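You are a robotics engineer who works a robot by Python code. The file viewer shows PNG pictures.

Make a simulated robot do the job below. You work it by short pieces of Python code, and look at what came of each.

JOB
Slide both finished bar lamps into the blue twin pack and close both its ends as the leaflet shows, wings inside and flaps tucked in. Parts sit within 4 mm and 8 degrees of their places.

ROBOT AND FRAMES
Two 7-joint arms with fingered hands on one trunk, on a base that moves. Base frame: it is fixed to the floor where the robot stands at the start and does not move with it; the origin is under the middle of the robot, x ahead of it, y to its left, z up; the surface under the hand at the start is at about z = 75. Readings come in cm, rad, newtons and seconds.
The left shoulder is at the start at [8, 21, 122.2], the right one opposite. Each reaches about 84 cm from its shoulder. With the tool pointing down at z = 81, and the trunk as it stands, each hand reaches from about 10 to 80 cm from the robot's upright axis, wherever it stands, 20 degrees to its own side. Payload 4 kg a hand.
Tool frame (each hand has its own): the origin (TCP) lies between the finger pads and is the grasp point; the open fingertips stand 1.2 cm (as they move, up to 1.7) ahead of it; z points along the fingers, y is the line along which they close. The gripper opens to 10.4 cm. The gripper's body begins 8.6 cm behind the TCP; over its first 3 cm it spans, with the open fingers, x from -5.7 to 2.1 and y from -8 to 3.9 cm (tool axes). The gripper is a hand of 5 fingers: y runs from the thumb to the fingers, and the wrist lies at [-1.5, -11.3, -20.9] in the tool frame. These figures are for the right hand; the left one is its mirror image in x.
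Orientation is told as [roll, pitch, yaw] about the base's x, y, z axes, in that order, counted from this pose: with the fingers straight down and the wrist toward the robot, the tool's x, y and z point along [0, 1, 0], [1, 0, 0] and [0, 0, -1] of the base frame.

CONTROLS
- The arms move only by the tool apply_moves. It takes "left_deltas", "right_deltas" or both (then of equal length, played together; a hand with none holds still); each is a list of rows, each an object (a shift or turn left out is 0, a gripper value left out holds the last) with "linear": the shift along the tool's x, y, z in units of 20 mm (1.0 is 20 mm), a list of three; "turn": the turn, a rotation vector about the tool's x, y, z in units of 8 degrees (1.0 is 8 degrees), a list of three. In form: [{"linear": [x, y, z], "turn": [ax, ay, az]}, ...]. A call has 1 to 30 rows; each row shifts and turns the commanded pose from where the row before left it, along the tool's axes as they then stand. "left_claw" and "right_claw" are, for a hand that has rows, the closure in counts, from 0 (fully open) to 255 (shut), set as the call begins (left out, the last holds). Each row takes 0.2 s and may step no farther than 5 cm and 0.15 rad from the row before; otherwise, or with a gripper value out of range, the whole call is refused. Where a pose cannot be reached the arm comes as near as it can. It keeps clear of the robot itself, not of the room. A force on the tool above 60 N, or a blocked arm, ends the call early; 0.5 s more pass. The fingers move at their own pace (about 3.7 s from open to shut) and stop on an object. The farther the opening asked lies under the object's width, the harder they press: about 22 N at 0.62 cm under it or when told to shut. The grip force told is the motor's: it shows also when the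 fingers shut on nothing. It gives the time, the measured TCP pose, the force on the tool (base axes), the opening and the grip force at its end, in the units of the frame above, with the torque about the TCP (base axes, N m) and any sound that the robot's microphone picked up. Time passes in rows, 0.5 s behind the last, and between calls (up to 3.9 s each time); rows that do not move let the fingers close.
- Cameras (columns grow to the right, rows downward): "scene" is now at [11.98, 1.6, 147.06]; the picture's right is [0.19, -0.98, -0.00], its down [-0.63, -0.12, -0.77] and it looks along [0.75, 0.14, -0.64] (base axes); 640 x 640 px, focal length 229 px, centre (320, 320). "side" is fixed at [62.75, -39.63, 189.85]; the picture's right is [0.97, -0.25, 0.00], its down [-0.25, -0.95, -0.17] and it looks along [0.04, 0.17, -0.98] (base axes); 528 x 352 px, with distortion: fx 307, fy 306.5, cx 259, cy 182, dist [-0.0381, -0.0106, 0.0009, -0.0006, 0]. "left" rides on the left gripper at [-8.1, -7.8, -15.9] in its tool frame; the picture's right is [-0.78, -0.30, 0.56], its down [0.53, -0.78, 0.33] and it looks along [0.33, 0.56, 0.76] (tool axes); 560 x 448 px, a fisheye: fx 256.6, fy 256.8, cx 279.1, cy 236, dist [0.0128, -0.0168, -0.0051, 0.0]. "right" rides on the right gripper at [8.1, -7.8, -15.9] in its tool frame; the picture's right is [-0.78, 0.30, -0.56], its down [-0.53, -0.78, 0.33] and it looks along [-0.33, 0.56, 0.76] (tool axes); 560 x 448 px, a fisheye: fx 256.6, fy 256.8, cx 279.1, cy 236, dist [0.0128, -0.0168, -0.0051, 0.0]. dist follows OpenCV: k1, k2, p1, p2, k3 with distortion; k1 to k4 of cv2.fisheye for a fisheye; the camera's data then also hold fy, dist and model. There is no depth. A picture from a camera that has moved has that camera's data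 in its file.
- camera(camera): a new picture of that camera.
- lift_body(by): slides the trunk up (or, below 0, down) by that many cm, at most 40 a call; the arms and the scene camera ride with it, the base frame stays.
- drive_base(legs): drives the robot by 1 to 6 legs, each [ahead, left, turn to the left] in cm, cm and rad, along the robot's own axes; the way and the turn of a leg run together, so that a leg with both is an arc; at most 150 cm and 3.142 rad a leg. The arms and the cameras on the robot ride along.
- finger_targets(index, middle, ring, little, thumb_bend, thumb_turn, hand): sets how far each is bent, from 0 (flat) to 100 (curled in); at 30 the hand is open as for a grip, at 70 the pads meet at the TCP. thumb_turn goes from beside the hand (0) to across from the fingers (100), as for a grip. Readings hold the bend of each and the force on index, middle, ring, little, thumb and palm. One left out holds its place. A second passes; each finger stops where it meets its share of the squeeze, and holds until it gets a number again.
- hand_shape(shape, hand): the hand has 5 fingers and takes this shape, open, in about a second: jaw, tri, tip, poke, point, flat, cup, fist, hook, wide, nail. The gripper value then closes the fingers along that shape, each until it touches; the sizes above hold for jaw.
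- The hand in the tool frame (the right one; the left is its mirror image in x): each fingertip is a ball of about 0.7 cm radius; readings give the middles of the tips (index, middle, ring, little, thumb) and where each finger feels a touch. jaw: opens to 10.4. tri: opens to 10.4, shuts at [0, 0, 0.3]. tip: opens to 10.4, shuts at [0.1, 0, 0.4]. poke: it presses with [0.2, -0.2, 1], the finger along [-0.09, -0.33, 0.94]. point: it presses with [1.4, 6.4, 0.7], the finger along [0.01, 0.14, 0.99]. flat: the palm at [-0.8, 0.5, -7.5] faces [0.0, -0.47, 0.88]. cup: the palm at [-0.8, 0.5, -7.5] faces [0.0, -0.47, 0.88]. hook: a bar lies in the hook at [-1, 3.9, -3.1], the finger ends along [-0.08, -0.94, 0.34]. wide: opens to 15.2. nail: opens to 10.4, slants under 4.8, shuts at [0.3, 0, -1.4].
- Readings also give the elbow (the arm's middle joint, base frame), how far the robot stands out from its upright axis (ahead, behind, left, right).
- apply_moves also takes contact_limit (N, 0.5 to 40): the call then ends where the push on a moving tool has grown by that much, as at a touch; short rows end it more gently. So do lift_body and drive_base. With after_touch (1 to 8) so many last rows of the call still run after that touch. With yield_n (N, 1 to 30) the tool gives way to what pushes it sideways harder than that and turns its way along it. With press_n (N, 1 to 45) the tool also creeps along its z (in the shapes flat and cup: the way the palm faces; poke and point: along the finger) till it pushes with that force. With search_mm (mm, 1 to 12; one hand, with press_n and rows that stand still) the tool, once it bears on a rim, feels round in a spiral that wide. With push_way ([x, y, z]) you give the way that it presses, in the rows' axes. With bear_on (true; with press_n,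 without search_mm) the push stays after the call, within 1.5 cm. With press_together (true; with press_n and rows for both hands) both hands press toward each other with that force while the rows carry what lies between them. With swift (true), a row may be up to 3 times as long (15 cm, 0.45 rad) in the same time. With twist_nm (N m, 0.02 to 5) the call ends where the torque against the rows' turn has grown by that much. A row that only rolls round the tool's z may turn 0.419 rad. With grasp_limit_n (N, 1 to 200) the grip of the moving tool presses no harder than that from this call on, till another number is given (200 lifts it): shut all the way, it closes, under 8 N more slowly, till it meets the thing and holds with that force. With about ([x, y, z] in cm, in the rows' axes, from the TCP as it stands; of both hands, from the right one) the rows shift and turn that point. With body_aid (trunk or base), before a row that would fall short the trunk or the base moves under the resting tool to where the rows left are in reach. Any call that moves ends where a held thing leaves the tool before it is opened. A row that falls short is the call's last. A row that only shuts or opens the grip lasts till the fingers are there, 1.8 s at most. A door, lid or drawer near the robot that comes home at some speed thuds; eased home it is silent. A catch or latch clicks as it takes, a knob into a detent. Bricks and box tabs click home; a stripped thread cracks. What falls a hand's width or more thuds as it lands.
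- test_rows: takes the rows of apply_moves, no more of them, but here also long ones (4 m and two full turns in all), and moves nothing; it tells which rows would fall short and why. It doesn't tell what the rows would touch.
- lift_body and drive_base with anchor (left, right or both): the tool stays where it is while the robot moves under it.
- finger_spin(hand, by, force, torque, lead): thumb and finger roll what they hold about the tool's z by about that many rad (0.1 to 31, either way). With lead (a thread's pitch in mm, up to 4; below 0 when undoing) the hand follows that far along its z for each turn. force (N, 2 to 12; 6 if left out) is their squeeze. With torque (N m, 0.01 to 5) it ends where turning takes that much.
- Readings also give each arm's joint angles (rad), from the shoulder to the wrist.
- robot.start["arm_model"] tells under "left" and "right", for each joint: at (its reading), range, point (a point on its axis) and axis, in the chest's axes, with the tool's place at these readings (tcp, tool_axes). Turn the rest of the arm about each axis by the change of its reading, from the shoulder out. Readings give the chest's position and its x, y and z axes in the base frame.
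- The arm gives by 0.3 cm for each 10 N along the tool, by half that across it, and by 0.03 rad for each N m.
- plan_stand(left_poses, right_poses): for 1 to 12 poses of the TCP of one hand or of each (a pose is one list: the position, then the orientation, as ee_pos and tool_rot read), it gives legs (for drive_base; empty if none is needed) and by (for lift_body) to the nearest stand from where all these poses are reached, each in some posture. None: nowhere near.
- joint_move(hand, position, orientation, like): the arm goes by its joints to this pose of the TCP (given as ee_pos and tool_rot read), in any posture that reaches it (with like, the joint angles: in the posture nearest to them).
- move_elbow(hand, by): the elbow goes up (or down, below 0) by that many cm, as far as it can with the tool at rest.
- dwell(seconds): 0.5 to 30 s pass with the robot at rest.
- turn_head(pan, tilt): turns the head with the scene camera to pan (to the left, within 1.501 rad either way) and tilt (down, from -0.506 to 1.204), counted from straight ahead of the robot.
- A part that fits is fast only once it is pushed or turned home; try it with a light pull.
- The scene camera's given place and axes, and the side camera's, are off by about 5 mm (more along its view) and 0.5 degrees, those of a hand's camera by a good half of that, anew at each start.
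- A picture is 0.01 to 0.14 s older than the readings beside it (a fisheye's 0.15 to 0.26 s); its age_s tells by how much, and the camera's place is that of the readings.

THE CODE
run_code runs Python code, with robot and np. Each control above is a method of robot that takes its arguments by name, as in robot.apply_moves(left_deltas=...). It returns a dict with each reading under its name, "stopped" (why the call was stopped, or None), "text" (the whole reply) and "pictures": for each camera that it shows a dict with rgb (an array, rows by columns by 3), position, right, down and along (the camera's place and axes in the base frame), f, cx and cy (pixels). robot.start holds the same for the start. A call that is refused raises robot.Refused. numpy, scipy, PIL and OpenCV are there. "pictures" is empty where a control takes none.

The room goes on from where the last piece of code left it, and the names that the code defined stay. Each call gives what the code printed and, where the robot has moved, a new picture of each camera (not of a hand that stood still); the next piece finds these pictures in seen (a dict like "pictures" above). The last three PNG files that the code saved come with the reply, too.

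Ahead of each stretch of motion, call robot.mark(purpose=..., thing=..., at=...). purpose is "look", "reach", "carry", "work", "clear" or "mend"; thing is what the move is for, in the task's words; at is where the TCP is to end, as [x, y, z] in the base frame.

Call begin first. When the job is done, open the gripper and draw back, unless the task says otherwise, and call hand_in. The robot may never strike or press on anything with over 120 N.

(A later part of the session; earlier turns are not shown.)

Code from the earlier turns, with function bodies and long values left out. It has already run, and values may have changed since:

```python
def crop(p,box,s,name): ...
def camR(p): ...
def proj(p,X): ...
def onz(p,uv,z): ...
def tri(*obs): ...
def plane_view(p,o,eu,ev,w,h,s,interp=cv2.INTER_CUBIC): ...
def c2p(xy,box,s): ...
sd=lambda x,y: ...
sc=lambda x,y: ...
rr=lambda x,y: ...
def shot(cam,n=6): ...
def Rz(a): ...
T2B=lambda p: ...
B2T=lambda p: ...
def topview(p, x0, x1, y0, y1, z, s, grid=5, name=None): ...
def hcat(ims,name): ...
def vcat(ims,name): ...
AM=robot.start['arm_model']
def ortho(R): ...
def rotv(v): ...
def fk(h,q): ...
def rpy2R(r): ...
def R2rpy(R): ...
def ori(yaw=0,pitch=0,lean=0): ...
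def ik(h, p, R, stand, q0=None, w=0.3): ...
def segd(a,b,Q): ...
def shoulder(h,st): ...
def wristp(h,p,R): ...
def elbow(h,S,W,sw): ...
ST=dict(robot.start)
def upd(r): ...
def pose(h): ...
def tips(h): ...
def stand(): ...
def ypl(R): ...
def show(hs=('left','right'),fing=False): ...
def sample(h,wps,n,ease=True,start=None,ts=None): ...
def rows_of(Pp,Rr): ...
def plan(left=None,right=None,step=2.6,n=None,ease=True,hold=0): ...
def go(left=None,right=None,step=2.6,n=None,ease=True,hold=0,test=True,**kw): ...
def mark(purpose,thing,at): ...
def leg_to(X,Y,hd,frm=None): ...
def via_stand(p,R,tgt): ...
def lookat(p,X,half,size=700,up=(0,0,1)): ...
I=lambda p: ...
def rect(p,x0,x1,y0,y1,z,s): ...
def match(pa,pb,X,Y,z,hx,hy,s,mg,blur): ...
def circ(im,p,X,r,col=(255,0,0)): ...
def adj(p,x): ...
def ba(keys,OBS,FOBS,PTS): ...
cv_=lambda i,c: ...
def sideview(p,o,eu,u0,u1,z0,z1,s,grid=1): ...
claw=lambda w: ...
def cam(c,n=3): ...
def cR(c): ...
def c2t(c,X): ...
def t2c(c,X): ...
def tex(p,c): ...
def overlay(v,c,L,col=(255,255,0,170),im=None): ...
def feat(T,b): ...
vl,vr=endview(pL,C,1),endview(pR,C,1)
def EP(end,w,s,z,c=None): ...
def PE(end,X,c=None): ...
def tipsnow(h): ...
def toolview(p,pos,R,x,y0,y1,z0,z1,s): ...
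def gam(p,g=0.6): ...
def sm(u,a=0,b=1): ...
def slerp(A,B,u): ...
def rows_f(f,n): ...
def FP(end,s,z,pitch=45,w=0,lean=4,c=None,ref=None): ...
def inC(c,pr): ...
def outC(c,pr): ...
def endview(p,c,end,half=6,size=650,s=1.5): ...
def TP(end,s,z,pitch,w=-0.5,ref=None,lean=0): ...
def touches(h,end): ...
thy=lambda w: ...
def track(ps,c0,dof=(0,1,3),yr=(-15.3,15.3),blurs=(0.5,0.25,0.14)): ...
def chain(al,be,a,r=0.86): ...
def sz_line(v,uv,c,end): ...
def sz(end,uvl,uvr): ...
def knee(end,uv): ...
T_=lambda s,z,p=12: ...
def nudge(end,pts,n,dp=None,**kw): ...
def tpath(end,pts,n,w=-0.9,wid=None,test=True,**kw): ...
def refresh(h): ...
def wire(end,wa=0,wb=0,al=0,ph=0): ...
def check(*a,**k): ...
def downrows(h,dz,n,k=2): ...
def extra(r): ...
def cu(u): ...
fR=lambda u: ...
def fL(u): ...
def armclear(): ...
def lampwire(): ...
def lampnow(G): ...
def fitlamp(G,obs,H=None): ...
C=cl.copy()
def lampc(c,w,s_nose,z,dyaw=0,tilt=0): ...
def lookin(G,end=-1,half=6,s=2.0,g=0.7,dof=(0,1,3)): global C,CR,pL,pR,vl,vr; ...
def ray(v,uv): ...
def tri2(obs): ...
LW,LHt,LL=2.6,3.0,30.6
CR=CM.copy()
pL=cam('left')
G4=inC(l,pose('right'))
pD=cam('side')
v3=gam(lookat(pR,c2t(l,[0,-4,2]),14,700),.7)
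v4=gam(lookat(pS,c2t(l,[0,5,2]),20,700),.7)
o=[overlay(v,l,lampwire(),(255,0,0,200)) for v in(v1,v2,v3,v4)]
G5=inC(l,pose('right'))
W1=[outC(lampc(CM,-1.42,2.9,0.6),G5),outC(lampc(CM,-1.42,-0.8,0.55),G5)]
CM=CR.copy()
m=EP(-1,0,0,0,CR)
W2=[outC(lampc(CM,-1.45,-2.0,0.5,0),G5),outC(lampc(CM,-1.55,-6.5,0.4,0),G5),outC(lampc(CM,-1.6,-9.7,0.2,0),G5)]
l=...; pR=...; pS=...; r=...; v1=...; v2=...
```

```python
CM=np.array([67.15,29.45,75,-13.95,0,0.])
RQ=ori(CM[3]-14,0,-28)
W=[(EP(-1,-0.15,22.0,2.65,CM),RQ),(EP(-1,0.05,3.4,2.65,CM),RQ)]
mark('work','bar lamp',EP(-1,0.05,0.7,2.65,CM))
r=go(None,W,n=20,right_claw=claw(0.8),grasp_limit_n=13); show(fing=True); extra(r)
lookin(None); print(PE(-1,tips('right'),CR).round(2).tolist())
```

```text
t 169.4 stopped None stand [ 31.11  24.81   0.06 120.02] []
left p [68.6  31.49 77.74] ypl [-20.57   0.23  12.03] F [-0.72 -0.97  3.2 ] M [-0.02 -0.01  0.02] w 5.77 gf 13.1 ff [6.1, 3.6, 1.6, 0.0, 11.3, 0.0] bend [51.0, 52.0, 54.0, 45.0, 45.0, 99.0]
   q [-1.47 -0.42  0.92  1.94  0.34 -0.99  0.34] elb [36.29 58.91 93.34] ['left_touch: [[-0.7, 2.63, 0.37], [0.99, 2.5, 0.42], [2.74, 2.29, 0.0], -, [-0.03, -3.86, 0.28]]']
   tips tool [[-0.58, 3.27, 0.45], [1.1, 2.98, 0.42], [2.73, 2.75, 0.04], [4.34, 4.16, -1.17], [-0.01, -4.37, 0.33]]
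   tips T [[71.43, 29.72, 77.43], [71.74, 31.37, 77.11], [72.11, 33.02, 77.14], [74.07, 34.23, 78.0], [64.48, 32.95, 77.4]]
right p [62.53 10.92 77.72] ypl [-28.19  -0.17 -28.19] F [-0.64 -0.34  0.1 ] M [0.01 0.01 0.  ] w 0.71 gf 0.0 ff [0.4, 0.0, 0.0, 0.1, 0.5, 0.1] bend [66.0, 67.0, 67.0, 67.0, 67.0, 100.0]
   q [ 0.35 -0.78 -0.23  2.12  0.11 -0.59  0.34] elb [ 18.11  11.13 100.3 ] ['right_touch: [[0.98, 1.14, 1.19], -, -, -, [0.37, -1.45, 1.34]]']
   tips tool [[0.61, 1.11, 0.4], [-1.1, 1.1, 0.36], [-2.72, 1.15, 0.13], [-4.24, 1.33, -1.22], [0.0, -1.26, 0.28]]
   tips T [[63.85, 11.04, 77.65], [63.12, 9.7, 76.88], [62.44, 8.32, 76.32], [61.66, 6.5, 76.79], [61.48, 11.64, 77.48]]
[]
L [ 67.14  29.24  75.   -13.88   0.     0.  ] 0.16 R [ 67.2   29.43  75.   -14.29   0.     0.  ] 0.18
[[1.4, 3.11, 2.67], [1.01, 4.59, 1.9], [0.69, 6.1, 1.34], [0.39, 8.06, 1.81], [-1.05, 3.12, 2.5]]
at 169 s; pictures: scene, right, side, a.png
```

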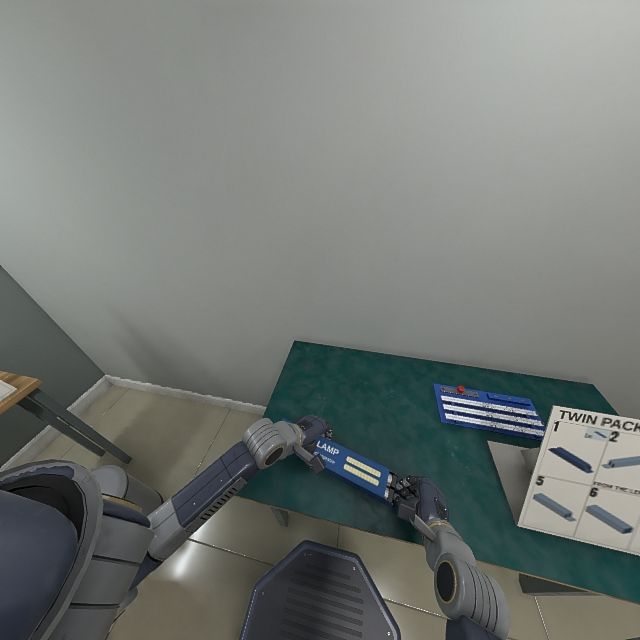

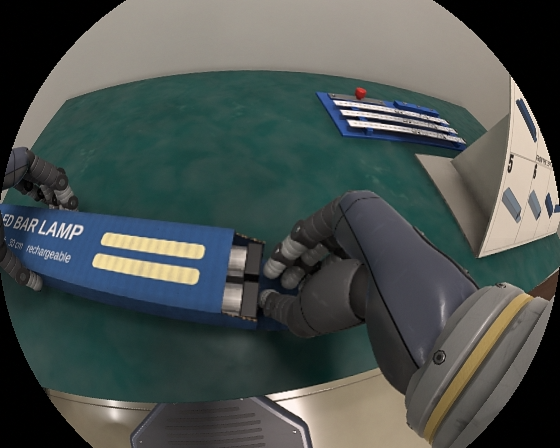

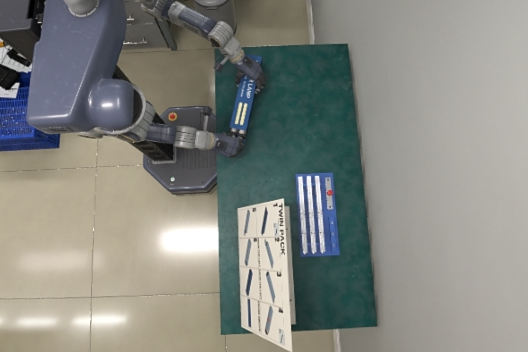

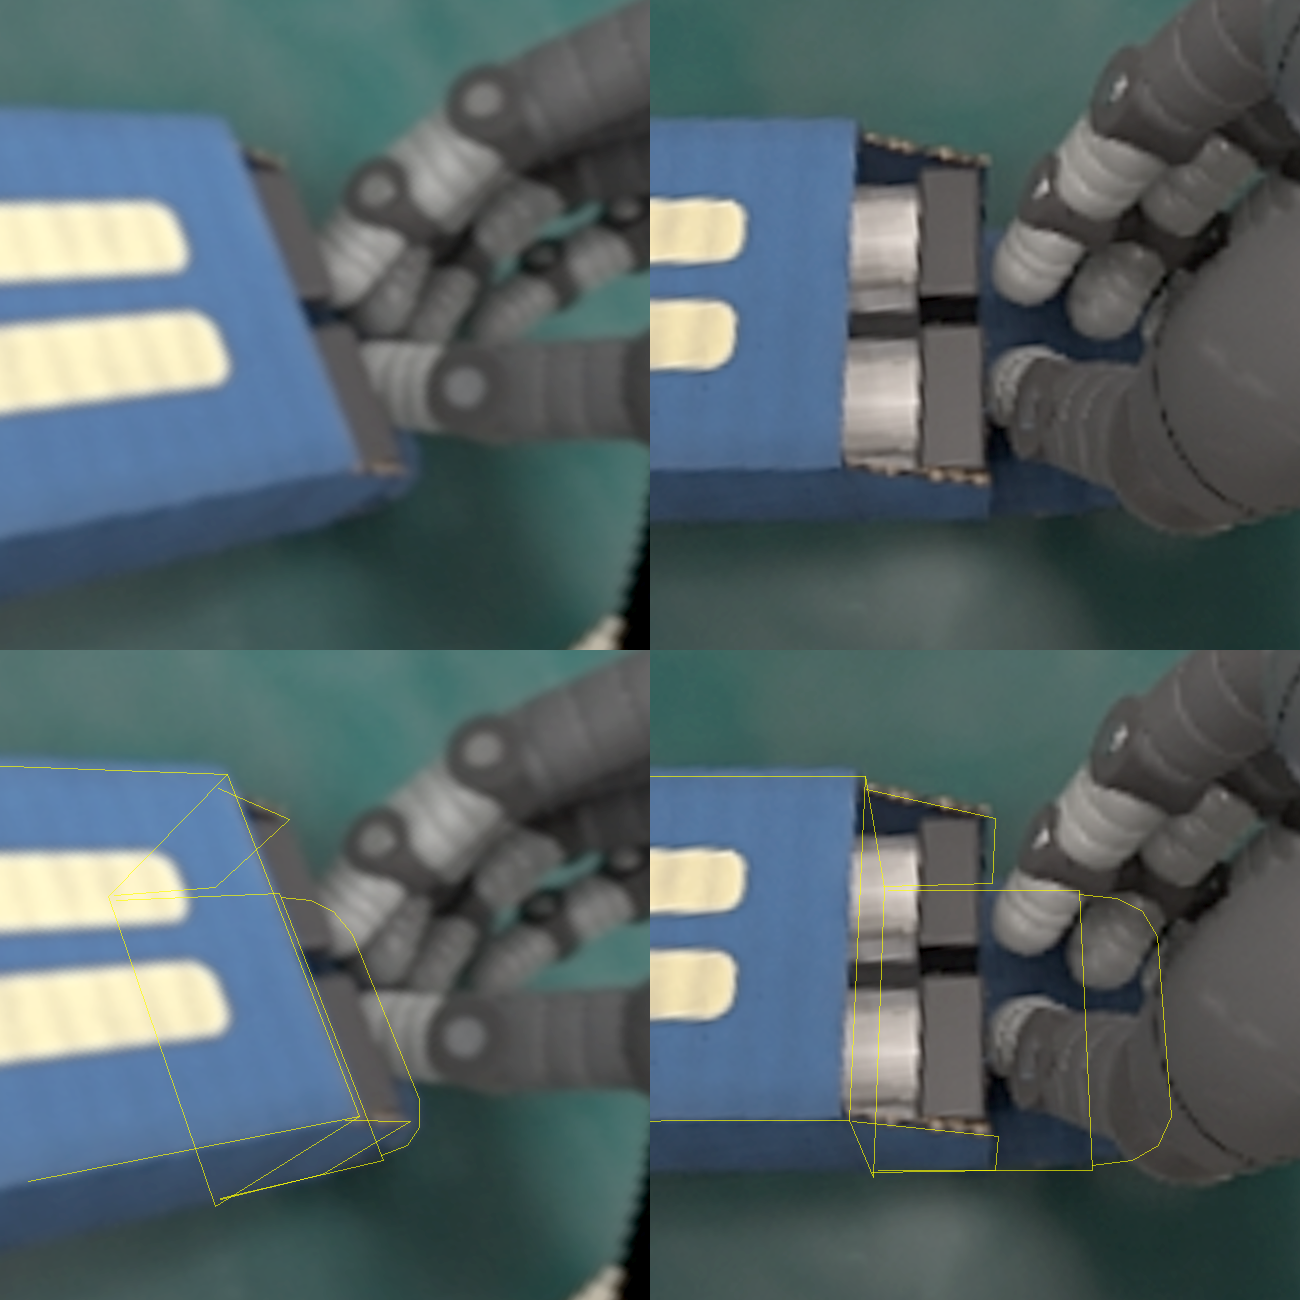

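```python
p,R=pose('right'); pt=p+cR(CM)@[-0.03,2.65,-0.1]
mark('work','bar lamps',pt)
r=go(None,[(pt,R)],n=8,contact_limit=3); show(fing=False); extra(r)
lookin(None); print(PE(-1,tips('right'),CR).round(2).tolist(),touches('right',-1))
```

```text
t 171.4 stopped None stand [ 31.11  24.81   0.06 120.01] []
left p [68.6  31.5  77.73] ypl [-20.57   0.23  12.03] F [ 0.04 -0.2   3.  ] M [ 0.   -0.02  0.  ] w 5.77 gf 12.9 ff [6.2, 3.6, 1.6, 0.0, 11.4, 0.0] bend [51.0, 52.0, 54.0, 45.0, 45.0, 99.0]
   q [-1.47 -0.42  0.92  1.94  0.34 -0.99  0.34] elb [36.52 59.   92.86] ['left_touch: [[-0.66, 2.73, 0.4], [1.0, 2.52, 0.41], [2.76, 2.28, 0.07], -, [0.02, -3.91, 0.34]]']
right p [63.14 13.44 77.78] ypl [-28.19  -0.17 -28.3 ] F [-0.04 -1.75  0.1 ] M [0.02 0.   0.01] w 0.95 gf 0.1 ff [0.4, 0.0, 0.0, 0.0, 1.2, 0.0] bend [68.0, 67.0, 67.0, 67.0, 67.0, 100.0]
   q [ 0.34 -0.77 -0.35  2.1  -0.1  -0.59  0.54] elb [18.12 10.5  99.62] ['right_touch: [[1.0, 1.05, 1.26], -, -, -, [-0.08, -2.63, -1.11]]']
[]
L [ 67.13  29.26  75.   -13.9    0.     0.  ] 0.16 R [ 67.14  29.16  75.   -14.19   0.     0.  ] 0.18
[[1.32, 0.24, 2.64], [0.96, 1.63, 1.86], [0.64, 3.13, 1.3], [0.34, 5.1, 1.77], [-0.96, 0.14, 2.41]] [[1.41, -0.49, 2.06], None, None, None, [-2.66, 0.61, 3.65]]
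at 172 s; pictures: scene, right, side, a.png
```

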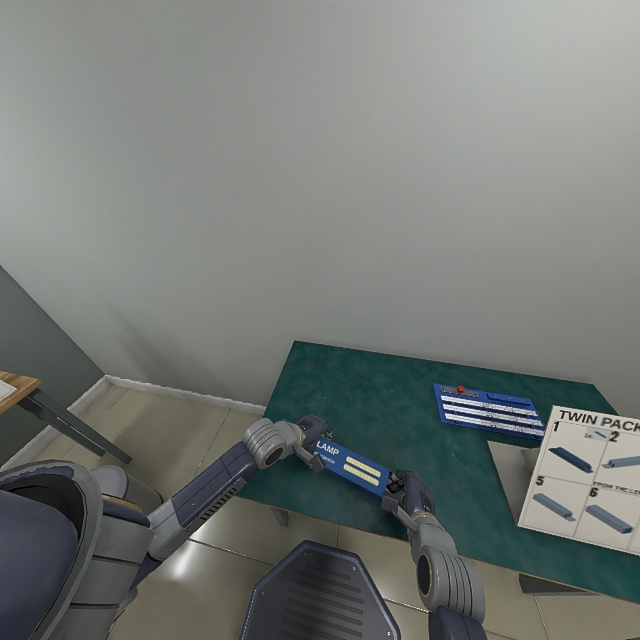

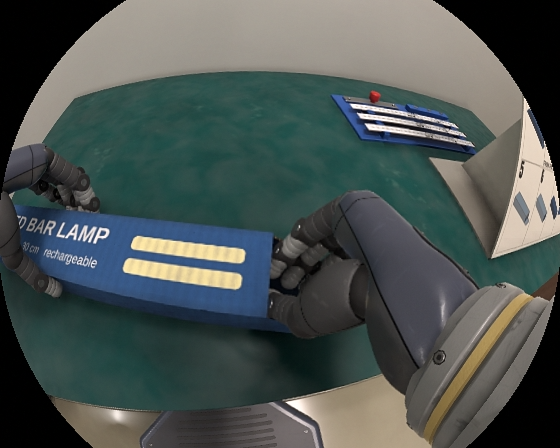

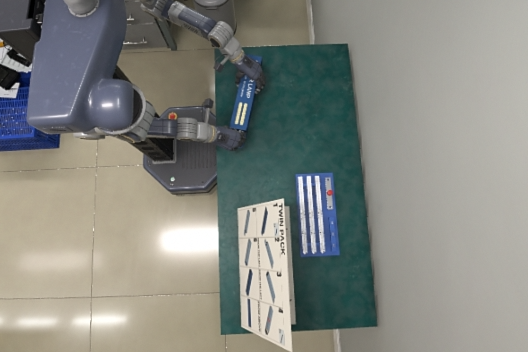

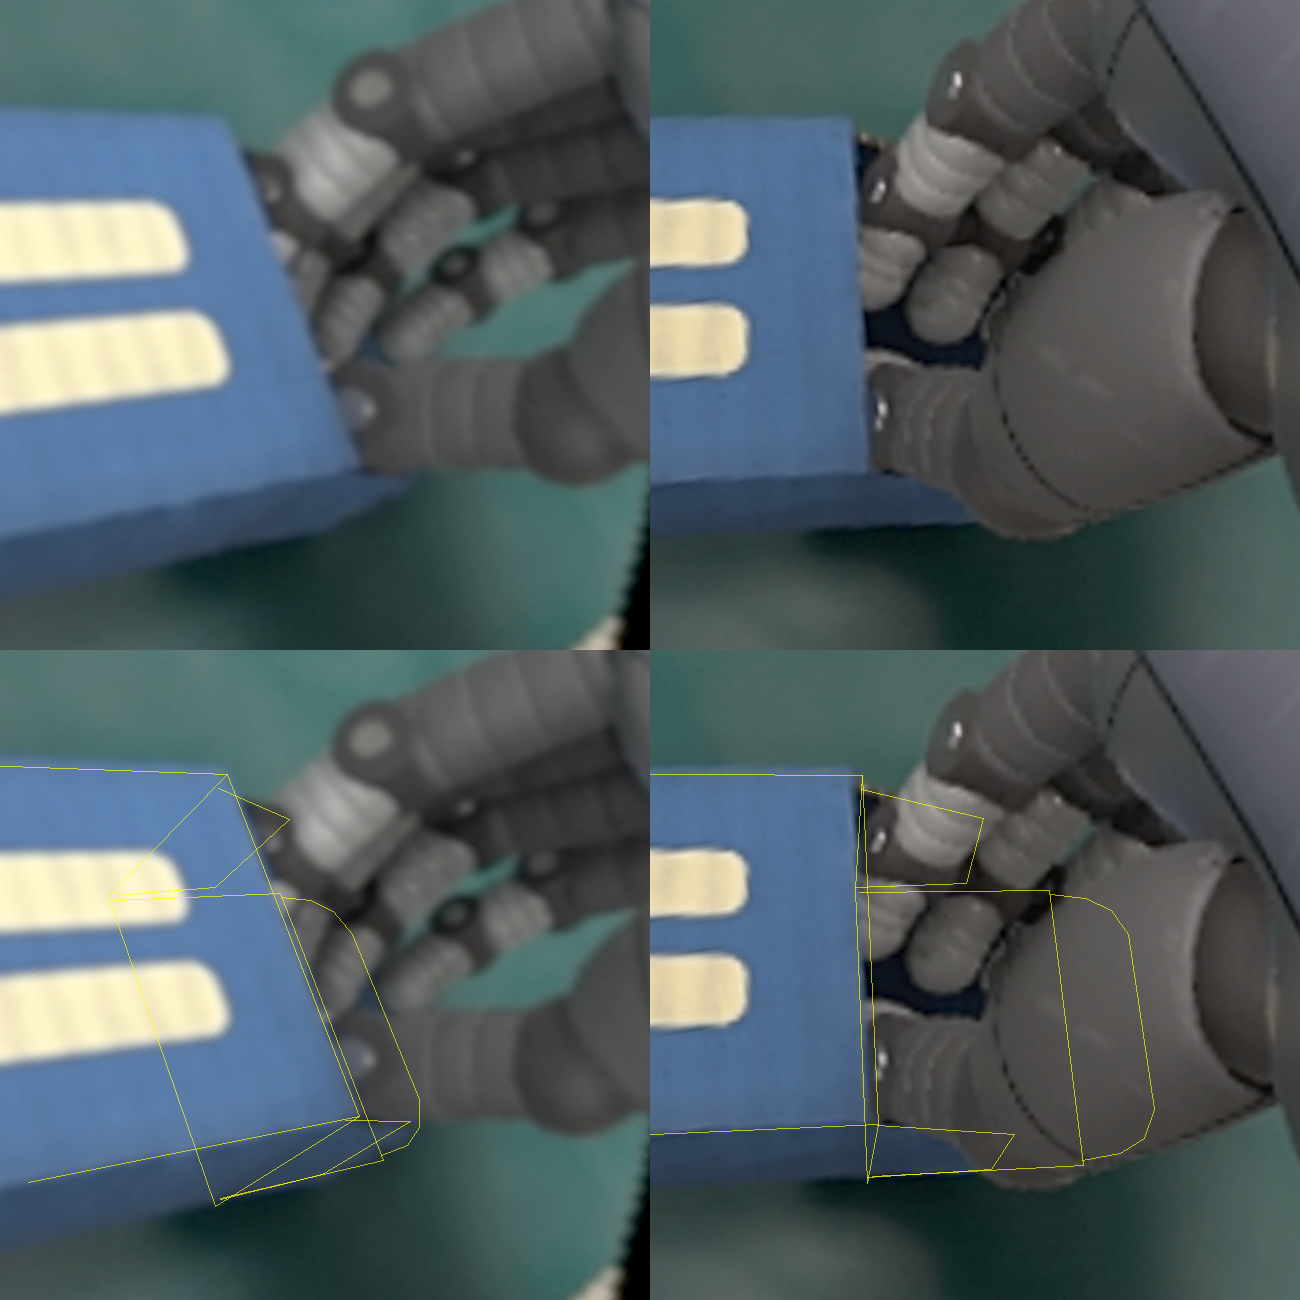

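```python
CM=np.array([67.15,29.3,75,-14.0,0,0.])
p,R=pose('right'); q=PE(-1,p,CM); print(q)
RW=ori(CM[3]-2,0,-20)
def f(u):
    a=sm(u+0.06,0,0.36); a=(a-sm(.06,0,.36))/(1-sm(.06,0,.36))
    return EP(-1,q[0]+(0.05-q[0])*u,q[1]+(4.3-q[1])*a-0.6*sm(u,0.6,1),q[2]+0.5*a-0.5*sm(u,0.4,1),CM),slerp(R,RW,sm(u,0.15,1))
mark('reach','right wings',EP(-1,0.05,2.1,2.5,CM))
a=dict(right_deltas=rows_f(f,12)); print(robot.test_rows(**a)['text'][:40])
r=upd(robot.apply_moves(**a,right_claw=claw(8.0),grasp_limit_n=8)); show(); extra(r)
lookin(None,g=0.5,half=5,s=1.0); print(PE(-1,tips('right'),CR).round(2).tolist(),touches('right',-1))
pS=cam('scene'); pD=cam('side')
vs=[gam(lookat(p_,EP(1,0,0,2.2,CM),9,600,up=u_),.7) for p_,u_ in((pS,(0,0,1)),(pD,(1,0,0)))]
hcat([overlay(v,CM,wire(1,None,None,None)) for v in vs],'b.png')
```

```text
[0.06 0.73 2.7 ]
every row is in reach
right fingertips a
t 174.3 stopped None stand [ 31.11  24.81   0.06 120.01] []
left p [68.49 31.48 77.8 ] ypl [-20.63   0.29  11.97] F [-0.83  0.54  4.1 ] M [ 0.    0.   -0.02] w 5.77 gf 13.3 ff [5.6, 2.9, 1.2, 0.1, 11.2, 0.0] bend [51.0, 52.0, 54.0, 45.0, 44.0, 99.0]
   q [-1.47 -0.43  0.92  1.94  0.34 -0.99  0.34] elb [36.36 59.04 93.48] ['left_touch: [[-0.6, 2.74, 0.43], [1.0, 2.52, 0.38], [2.74, 2.3, 0.02], -, [0.03, -3.88, 0.34]]']
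right p [62.21 10.61 77.66] ypl [-16.21  -0.23 -20.23] F [ 0.43 -0.11 -0.2 ] M [0.02 0.   0.02] w 7.93 gf 0.1 ff [0.0, 0.0, 0.0, 0.1, 0.1, 0.0] bend [39.0, 39.0, 39.0, 40.0, 40.0, 98.0]
   q [ 0.09 -0.68 -0.12  2.15  0.06 -0.76  0.35] elb [19.29  5.11 97.83] []
[]
L [ 67.06  29.33  75.   -14.3    0.     0.  ] 0.17 R [ 66.78  29.34  75.   -13.85   0.     0.  ] 0.18
[[5.08, 3.03, 2.59], [4.98, 4.68, 1.95], [4.97, 6.18, 1.8], [5.08, 8.21, 2.74], [-4.49, 3.22, 2.59]] None
at 174 s; pictures: scene, right, side, a.png, b.png
```

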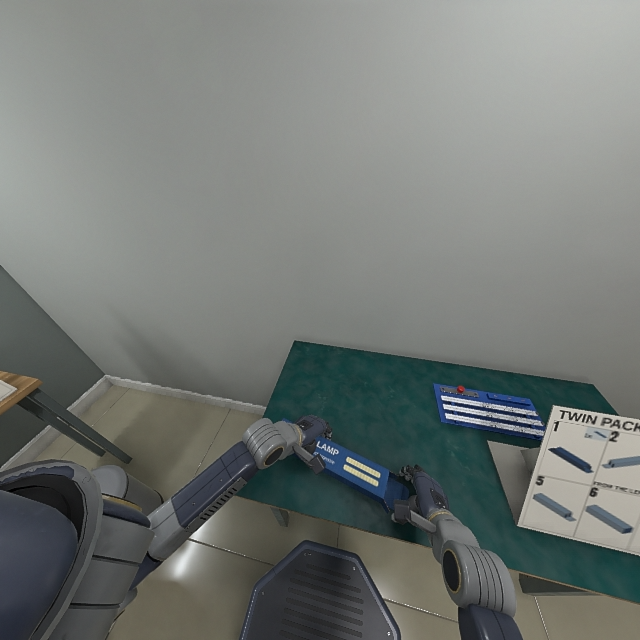

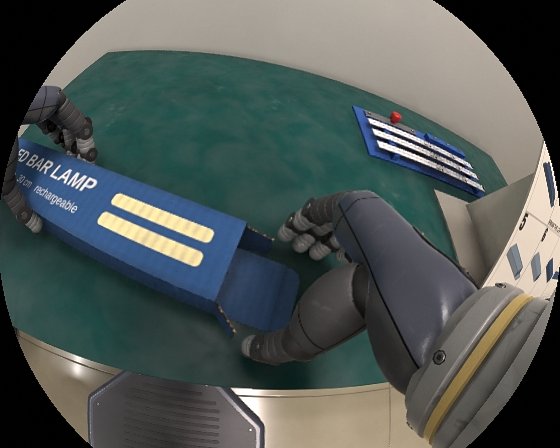

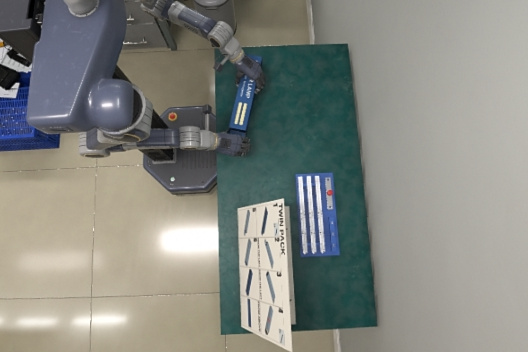

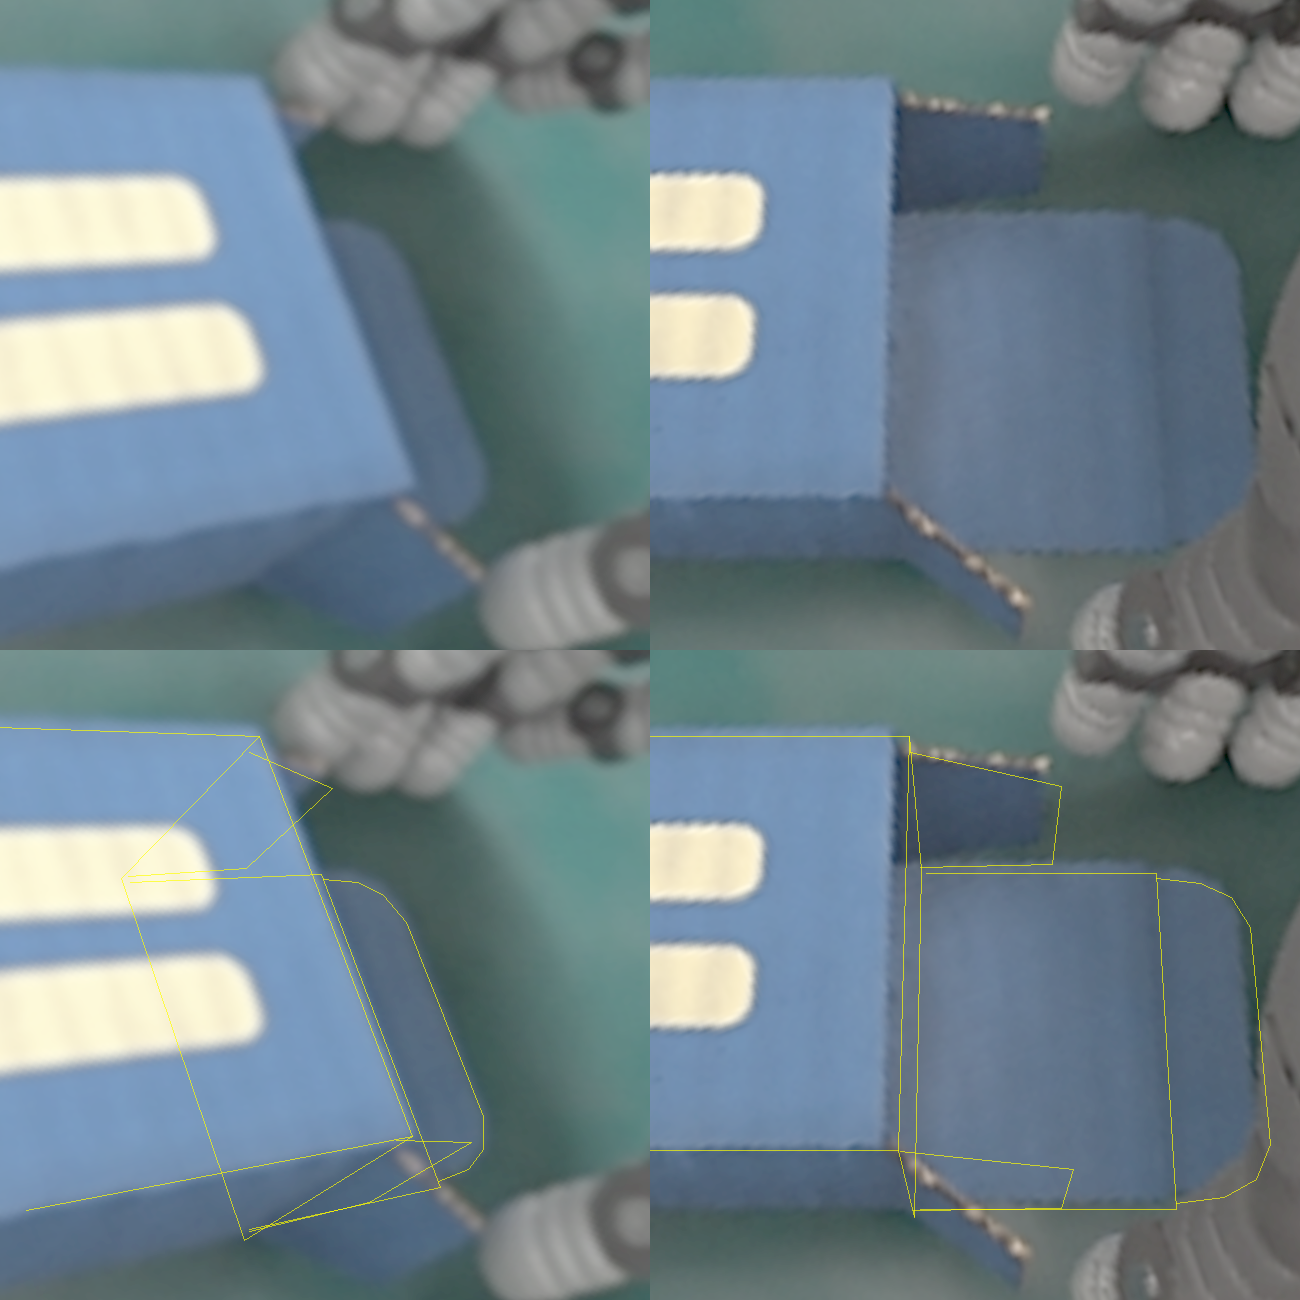

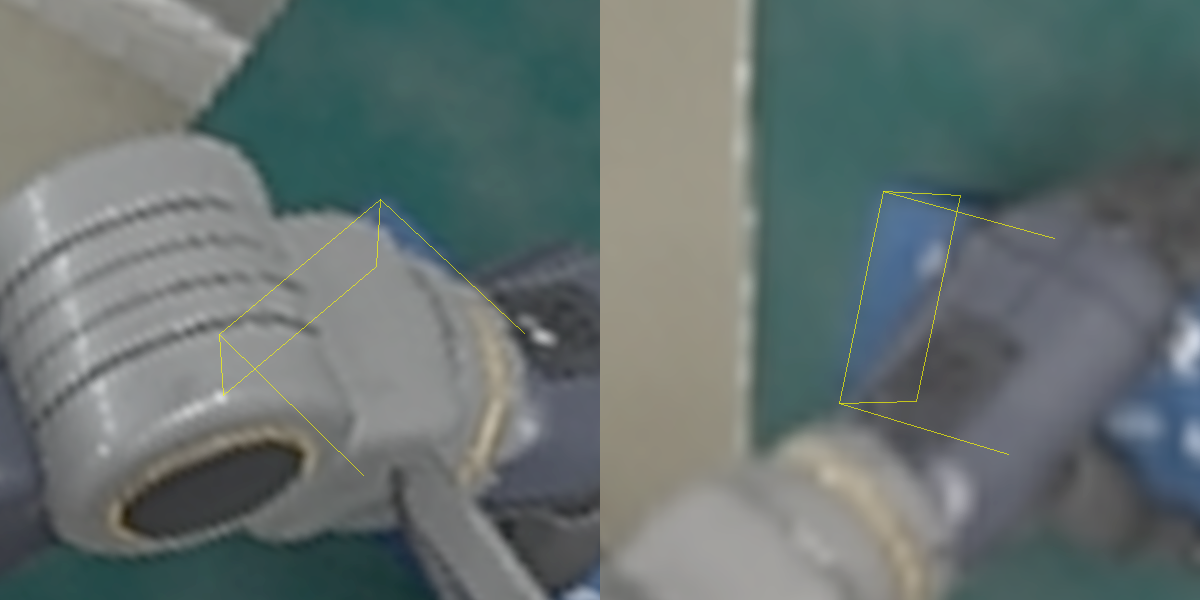

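```python
CE=CR.copy(); CE[:3]=c2t(CR,[0.1,0.22,0]); m=EP(-1,0,0,0,CE); CE[3]=-14.1; CE[:3]+=m-EP(-1,0,0,0,CE)
p,R=pose('right'); q=PE(-1,p,CE); print(q)
def f(u): return EP(-1,q[0]-0.7*sm(u,0,0.5),q[1]+(1.65-q[1])*sm(u,0.4,1),q[2]+(2.5-q[2])*u,CE),R
mark('work','right wings',EP(-1,0.05,1.15,2.5,CE))
r=upd(robot.apply_moves(right_deltas=rows_f(f,6),right_claw=claw(9.1))); show('right'); extra(r)
lookin(None,g=0.5,half=6.5,s=1.0); print(PE(-1,tips('right'),CE).round(2).tolist(),touches('right',-1))
```

```text
[0.25 3.75 2.77]
t 175.9 stopped None stand [ 31.11  24.81   0.06 120.01] []
right p [62.29 12.91 77.42] ypl [-16.21  -0.11 -20.23] F [ 0.06  0.22 -0.7 ] M [-0.01 -0.04  0.01] w 8.96 gf 0.0 ff [0.1, 0.0, 0.0, 0.1, 0.0, 0.1] bend [35.0, 35.0, 35.0, 36.0, 36.0, 98.0]
   q [ 0.15 -0.68 -0.25  2.13 -0.07 -0.74  0.42] elb [19.32  6.38 98.04] []
[]
L [ 67.06  29.32  75.   -14.29   0.     0.  ] 0.16 R [ 66.93  29.01  75.   -14.61   0.     0.  ] 0.18
[[4.88, 1.26, 2.19], [4.84, 2.83, 1.62], [4.78, 4.52, 1.38], [4.61, 6.64, 2.39], [-5.66, 1.47, 2.03]] None
at 176 s; pictures: scene, right, side, a.png
```

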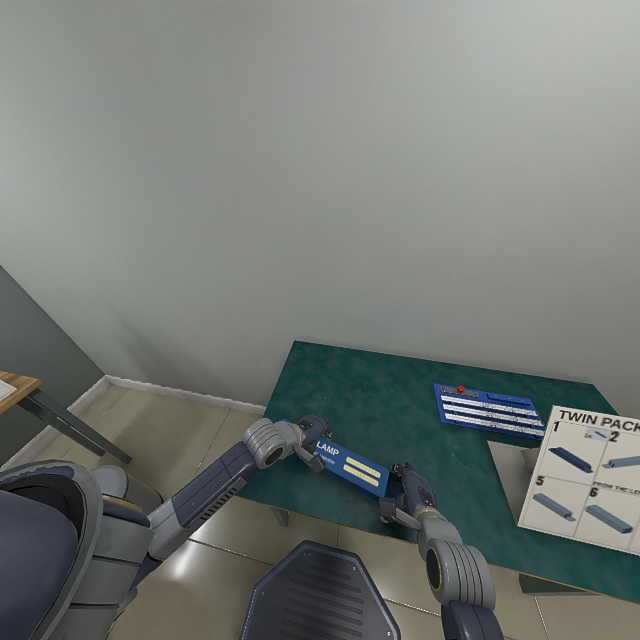

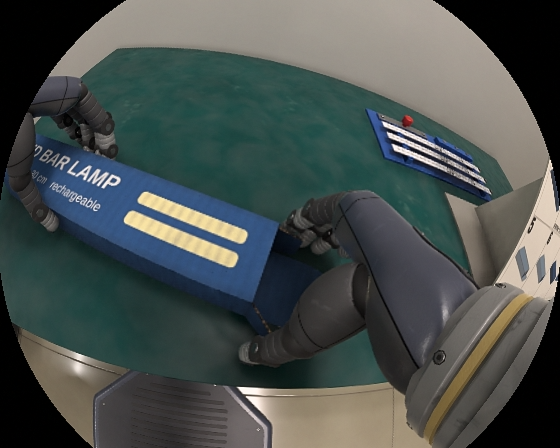

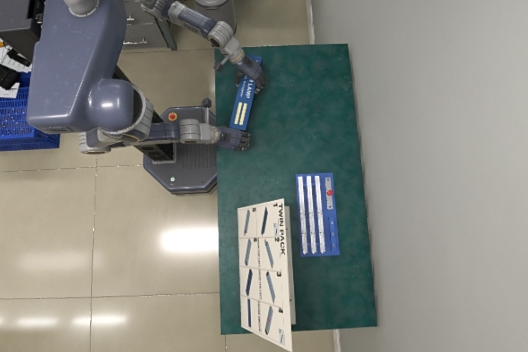

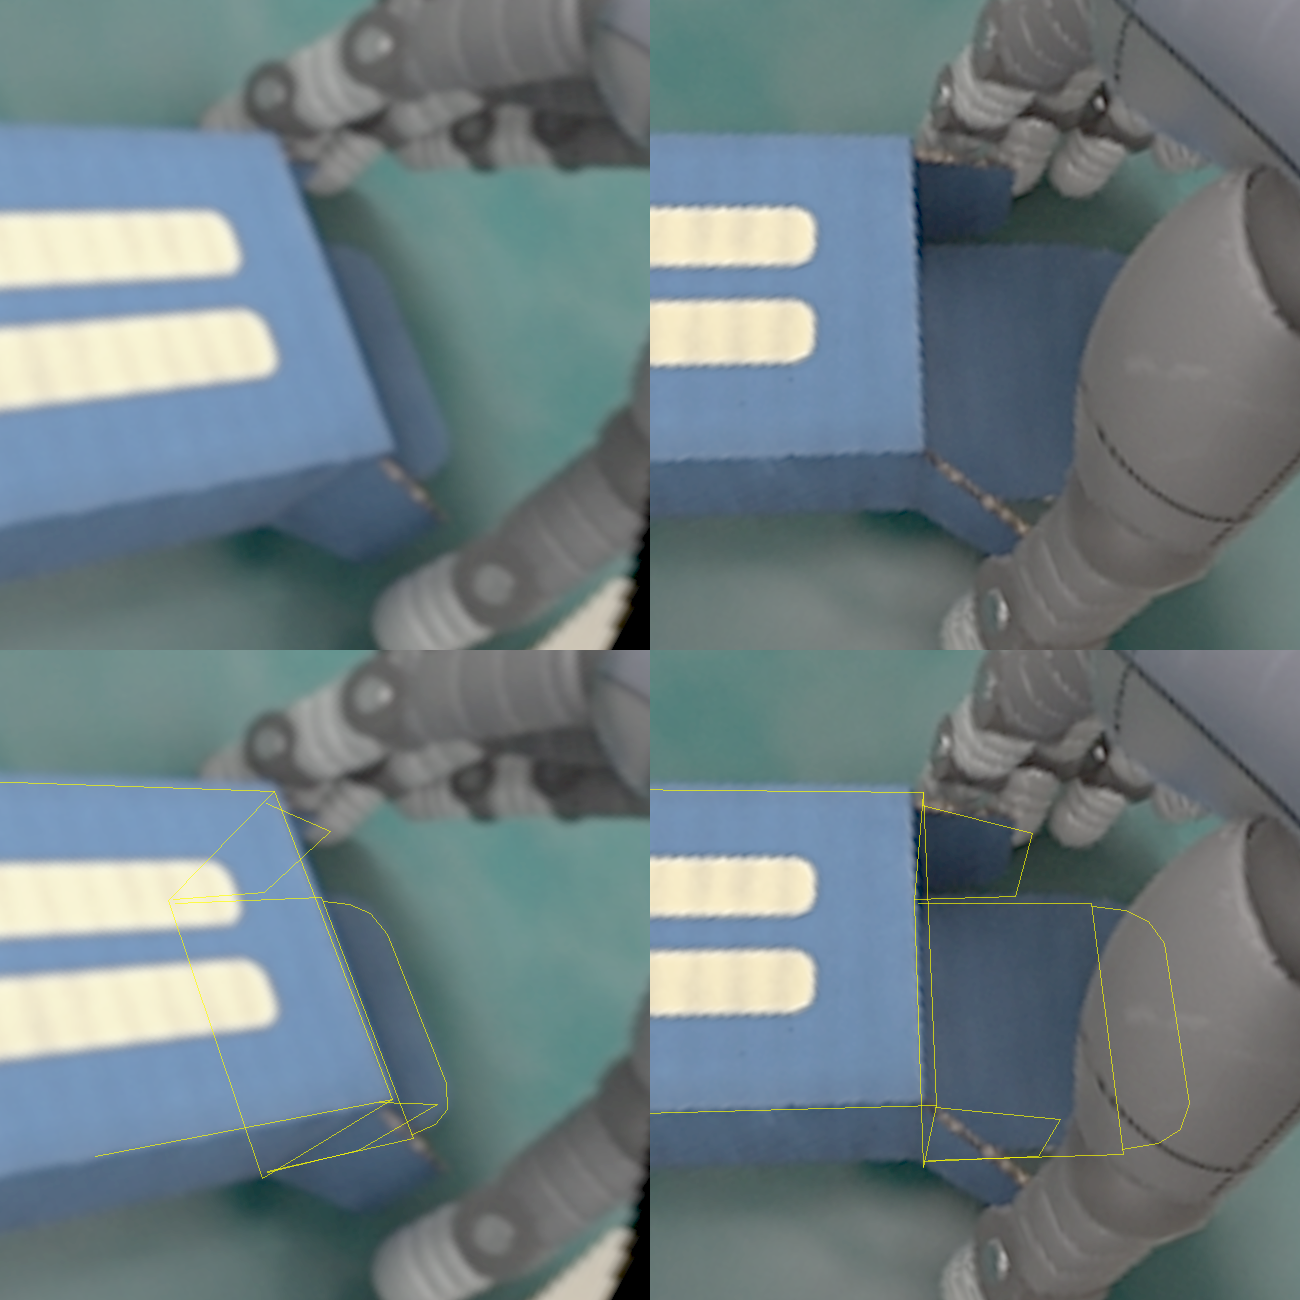

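```python
def mkCE(yaw=None):
    c=CR.copy(); c[:3]=c2t(CR,[0.1,0.2,0]); m=EP(-1,0,0,0,c); c[3]=C[3] if yaw is None else yaw; c[:3]+=m-EP(-1,0,0,0,c); return c
CE=mkCE(); p,R=pose('right'); q=PE(-1,p,CE); print(q)
R1=ori(CE[3]-10,0,-21)
def f(u): return EP(-1,q[0]+(0.05-q[0])*sm(u,0,0.4),q[1]+(1.8-q[1])*sm(u,0,0.25)+(1.1-1.8)*sm(u,0.6,1),2.5,CE),slerp(R,R1,sm(u,0.2,1))
r=upd(robot.apply_moves(right_deltas=rows_f(f,16),right_claw=claw(1.6),grasp_limit_n=8)); show(); extra(r)
lookin(None,g=0.5,half=5,s=1.0); CE=mkCE(); print(PE(-1,tips('right'),CE).round(2).tolist(),touches('right',-1))
```

```text
[-0.4   1.46  2.32]
t 180.2 stopped None stand [ 31.11  24.81   0.06 120.01] []
left p [68.5  31.48 77.79] ypl [-20.57   0.17  12.03] F [0.09 0.53 4.5 ] M [-0.03  0.   -0.05] w 5.8 gf 13.4 ff [5.7, 3.0, 2.1, 0.1, 11.2, 0.1] bend [51.0, 52.0, 55.0, 45.0, 44.0, 99.0]
   q [-1.47 -0.43  0.92  1.94  0.34 -0.99  0.34] elb [36.36 59.04 93.48] ['left_touch: [[-0.57, 2.7, 0.39], [1.05, 2.54, 0.34], [2.68, 2.33, 0.02], -, [0.07, -3.86, 0.3]]']
right p [62.69 12.9  77.34] ypl [-23.84   0.11 -20.63] F [-0.6  -1.05  0.  ] M [-0.01  0.01 -0.01] w 2.32 gf 3.7 ff [0.6, 0.0, 0.0, 0.0, 0.6, 0.1] bend [59.0, 66.0, 65.0, 64.0, 63.0, 100.0]
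   q [ 0.3  -0.72 -0.38  2.11 -0.26 -0.7   0.56] elb [18.8   9.39 98.85] ['right_touch: [[1.22, 2.12, 0.49], -, -, -, [0.65, -1.4, 0.37]]']
[]
L [ 67.06  29.33  75.   -14.29   0.     0.  ] 0.17 R [ 67.01  29.25  75.   -14.52   0.     0.  ] 0.18
[[2.18, 0.98, 2.48], [1.11, 2.5, 1.81], [1.01, 4.1, 1.54], [0.9, 6.04, 2.09], [-1.37, 1.01, 2.31]] [[2.25, 0.3, 2.42], None, None, None, [-1.32, 0.29, 2.33]]
at 180 s; pictures: scene, right, side, a.png
```

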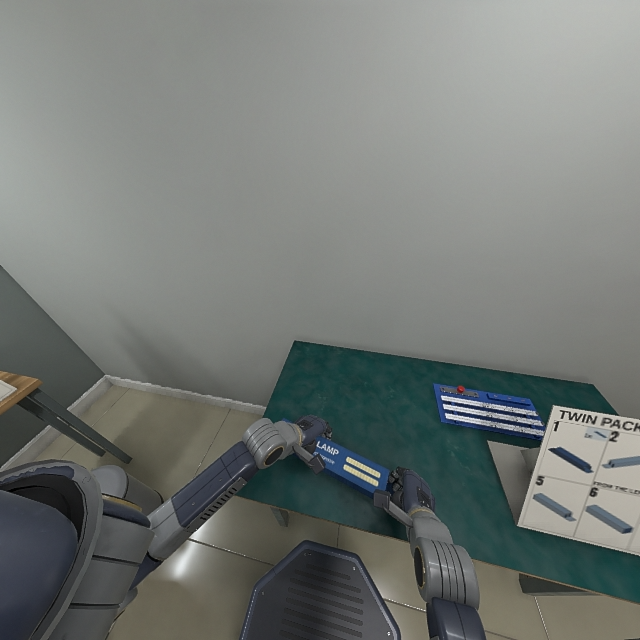

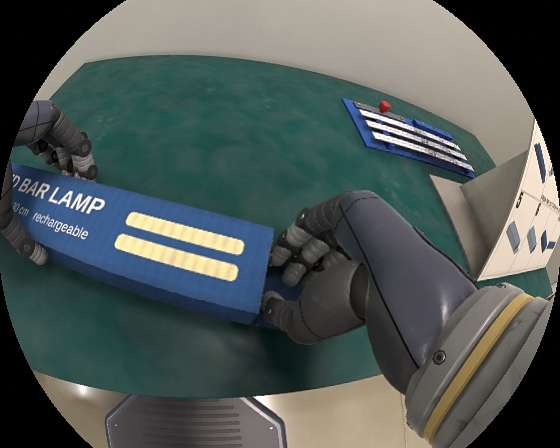

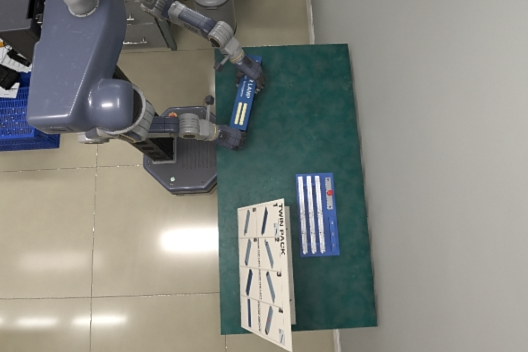

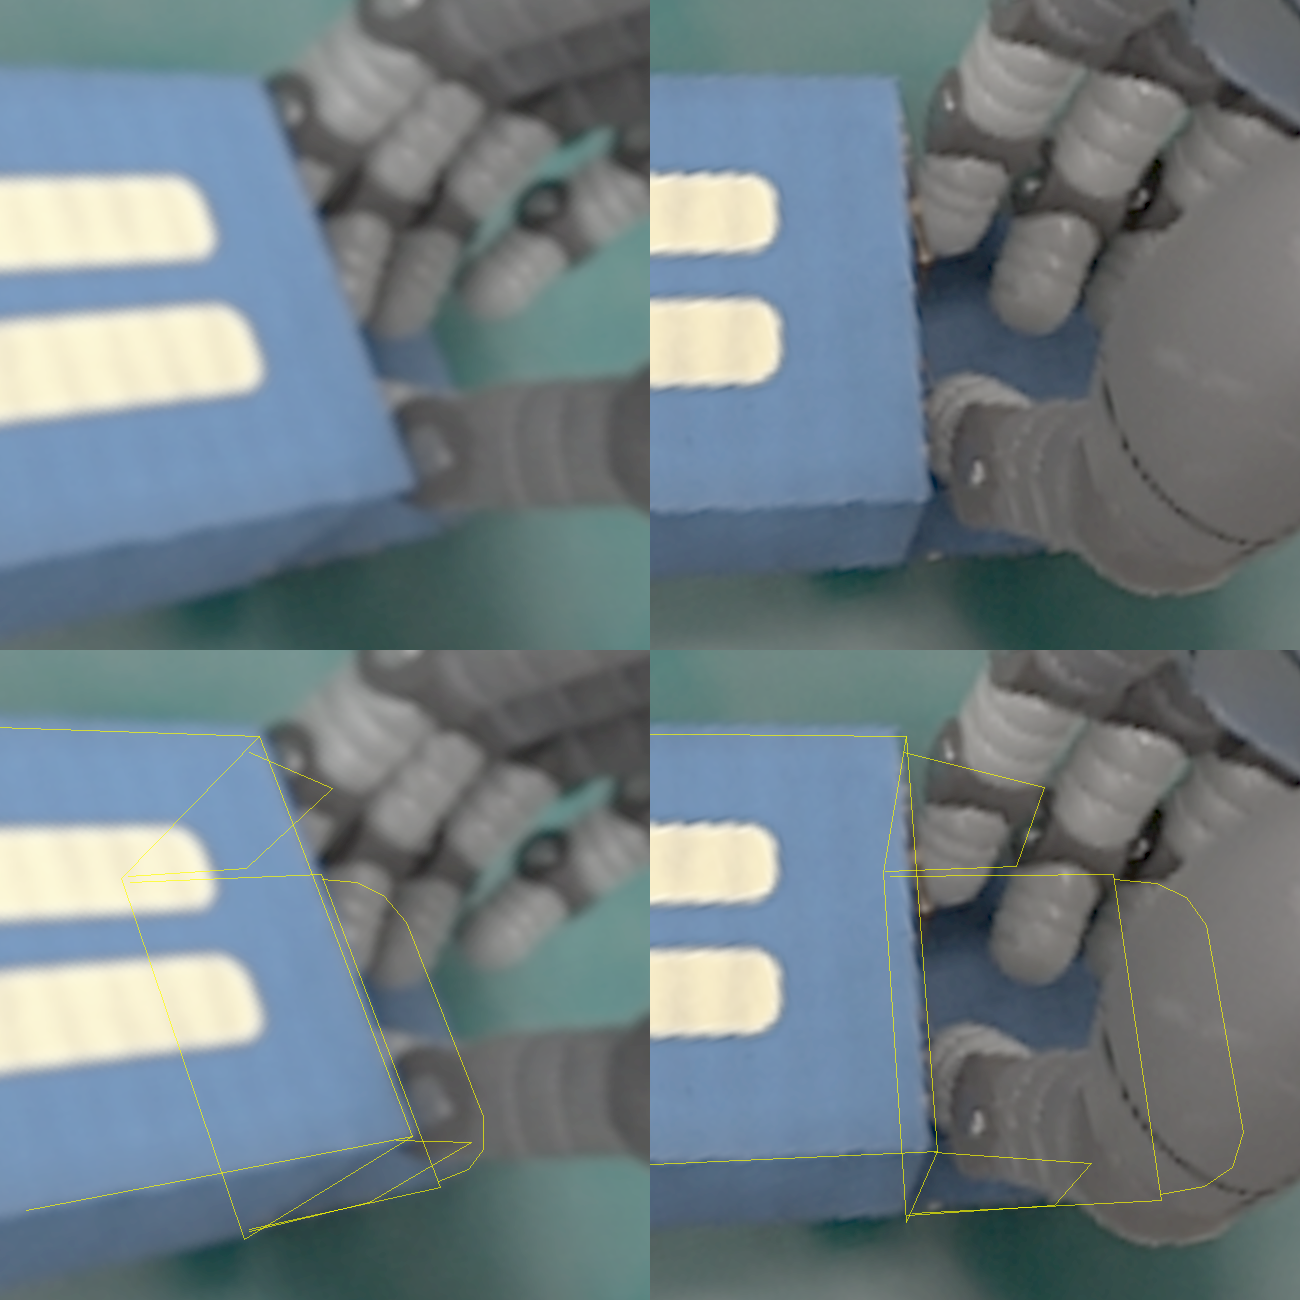

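```python
print(np.array(AM['right']['range']).T)
GC=inC(C,pose('left'))
def cart(X,Y,yaw):
    c=np.array([0,0,75,yaw,0,0.]); c[:2]=np.array([X,Y])-EP(-1,0,0,0,c)[:2]; return c
seq=[(7.5,0,45),(6,0.65,45),(3.8,1.3,51),(4.2,-0.5,45),(3.1,2.65,62),(1.4,2.5,72)]
for X,Y,yaw in[(55.6,22,-42),(55.6,18,-42),(55.6,22,-35),(55.6,18,-35),(55.6,18,-28),(55.6,14,-35)]:
    c=cart(X,Y,yaw); q,e,pts,m=ik('left',*outC(c,GC),stand(),np.array(ST['left_joint angles'])); print((X,Y,yaw),'left',q,round(e,2),round(m,2),pts[3].round(0))
    q=np.array(ST['right_joint angles'])
    W=[FP(-1,s,z,pt,-0.9,0,c,thy(2.8)) for s,z,pt in seq]
    for i,w in enumerate(W):
        q,e,pts,m=ik('right',*w,stand(),q)
        if i in(0,5): print('   ',q,round(e,2),round(m,2),pts[3].round(0),pts[5].round(0))
    p,R=pose('right')
    print('   R',robot.test_rows(**plan(None,[(EP(-1,0,6,5,CE),R)]+W,n=30))['text'].split('\n')[0][:400])
    print('   L',robot.test_rows(**plan([outC(c,GC)],None,n=10))['text'].split('\n')[0][:400])
```

```text
[[-1.87 -1.15 -2.57  0.03 -2.86 -2.01 -3.  ]
 [ 1.87  2.16  2.57  2.57  2.86  2.01  3.  ]]
(55.6, 22, -42) left [-1.72 -0.6   1.26  1.8   0.98 -1.04 -0.35] 0.01 0.15 [40. 63. 96.]
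    [-0.53 -0.96  0.07  1.69 -0.51  0.77  0.39] 0.01 0.19 [ 17.  -9. 104.] [37.  0. 84.]
    [-0.46 -0.66  0.02  1.33 -0.38  1.28  0.26] 0.0 0.49 [21. -5. 98.] [40.  3. 75.]
   R every row is in reach
   L every row is in reach
(55.6, 18, -42) left [-1.86 -0.57  1.28  1.8   0.88 -1.02 -0.21] 0.01 0.01 [42. 62. 95.]
    [-0.59 -1.    0.18  1.67 -0.48  0.86  0.44] 0.01 0.15 [ 17. -11. 105.] [37. -4. 84.]
    [-0.54 -0.7   0.14  1.32 -0.36  1.35  0.32] 0.0 0.45 [21. -7. 98.] [40. -1. 75.]
   R every row is in reach
   L every row is in reach
(55.6, 22, -35) left [-1.54 -0.65  1.09  1.89  0.91 -0.96 -0.22] 0.01 0.33 [37. 65. 97.]
    [-0.7  -0.93  0.17  1.68 -0.54  0.79  0.49] 0.02 0.22 [ 20. -12. 104.] [39. -2. 84.]
    [-0.62 -0.64  0.12  1.33 -0.4   1.29  0.34] 0.0 0.52 [23. -7. 97.] [42.  2. 75.]
   R every row is in reach
   L every row is in reach
(55.6, 18, -35) left [-1.63 -0.57  1.09  1.89  0.77 -0.98 -0.1 ] 0.01 0.23 [39. 63. 95.]
    [-0.75 -0.98  0.27  1.65 -0.5   0.89  0.52] 0.02 0.17 [ 20. -14. 105.] [39. -6. 84.]
    [-0.7  -0.68  0.24  1.31 -0.37  1.36  0.38] 0.0 0.47 [23. -9. 98.] [42. -2. 75.]
   R every row is in reach
   L every row is in reach
(55.6, 18, -28) left [-1.49 -0.64  0.91  1.98  0.64 -0.89  0.1 ] 0.01 0.38 [36. 65. 97.]
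    [-0.91 -0.97  0.36  1.62 -0.51  0.93  0.59] 0.02 0.18 [ 23. -16. 105.] [43. -8. 84.]
    [-0.87 -0.67  0.34  1.28 -0.38  1.39  0.45] 0.0 0.48 [ 26. -11.  98.] [45. -4. 75.]
   R every row is in reach
   L every row is in reach
(55.6, 14, -35) left [-1.71 -0.44  1.12  1.88  0.62 -1.03 -0.03] 0.01 0.15 [39. 59. 93.]
    [-0.8  -1.03  0.36  1.59 -0.45  0.99  0.54] 0.02 0.12 [ 20. -15. 106.] [ 39. -10.  84.]
    [-0.78 -0.72  0.34  1.27 -0.33  1.44  0.42] 0.0 0.43 [ 24. -11.  99.] [42. -6. 75.]
   R every row is in reach
   L every row is in reach
at 180 s; pictures: scene, side
```

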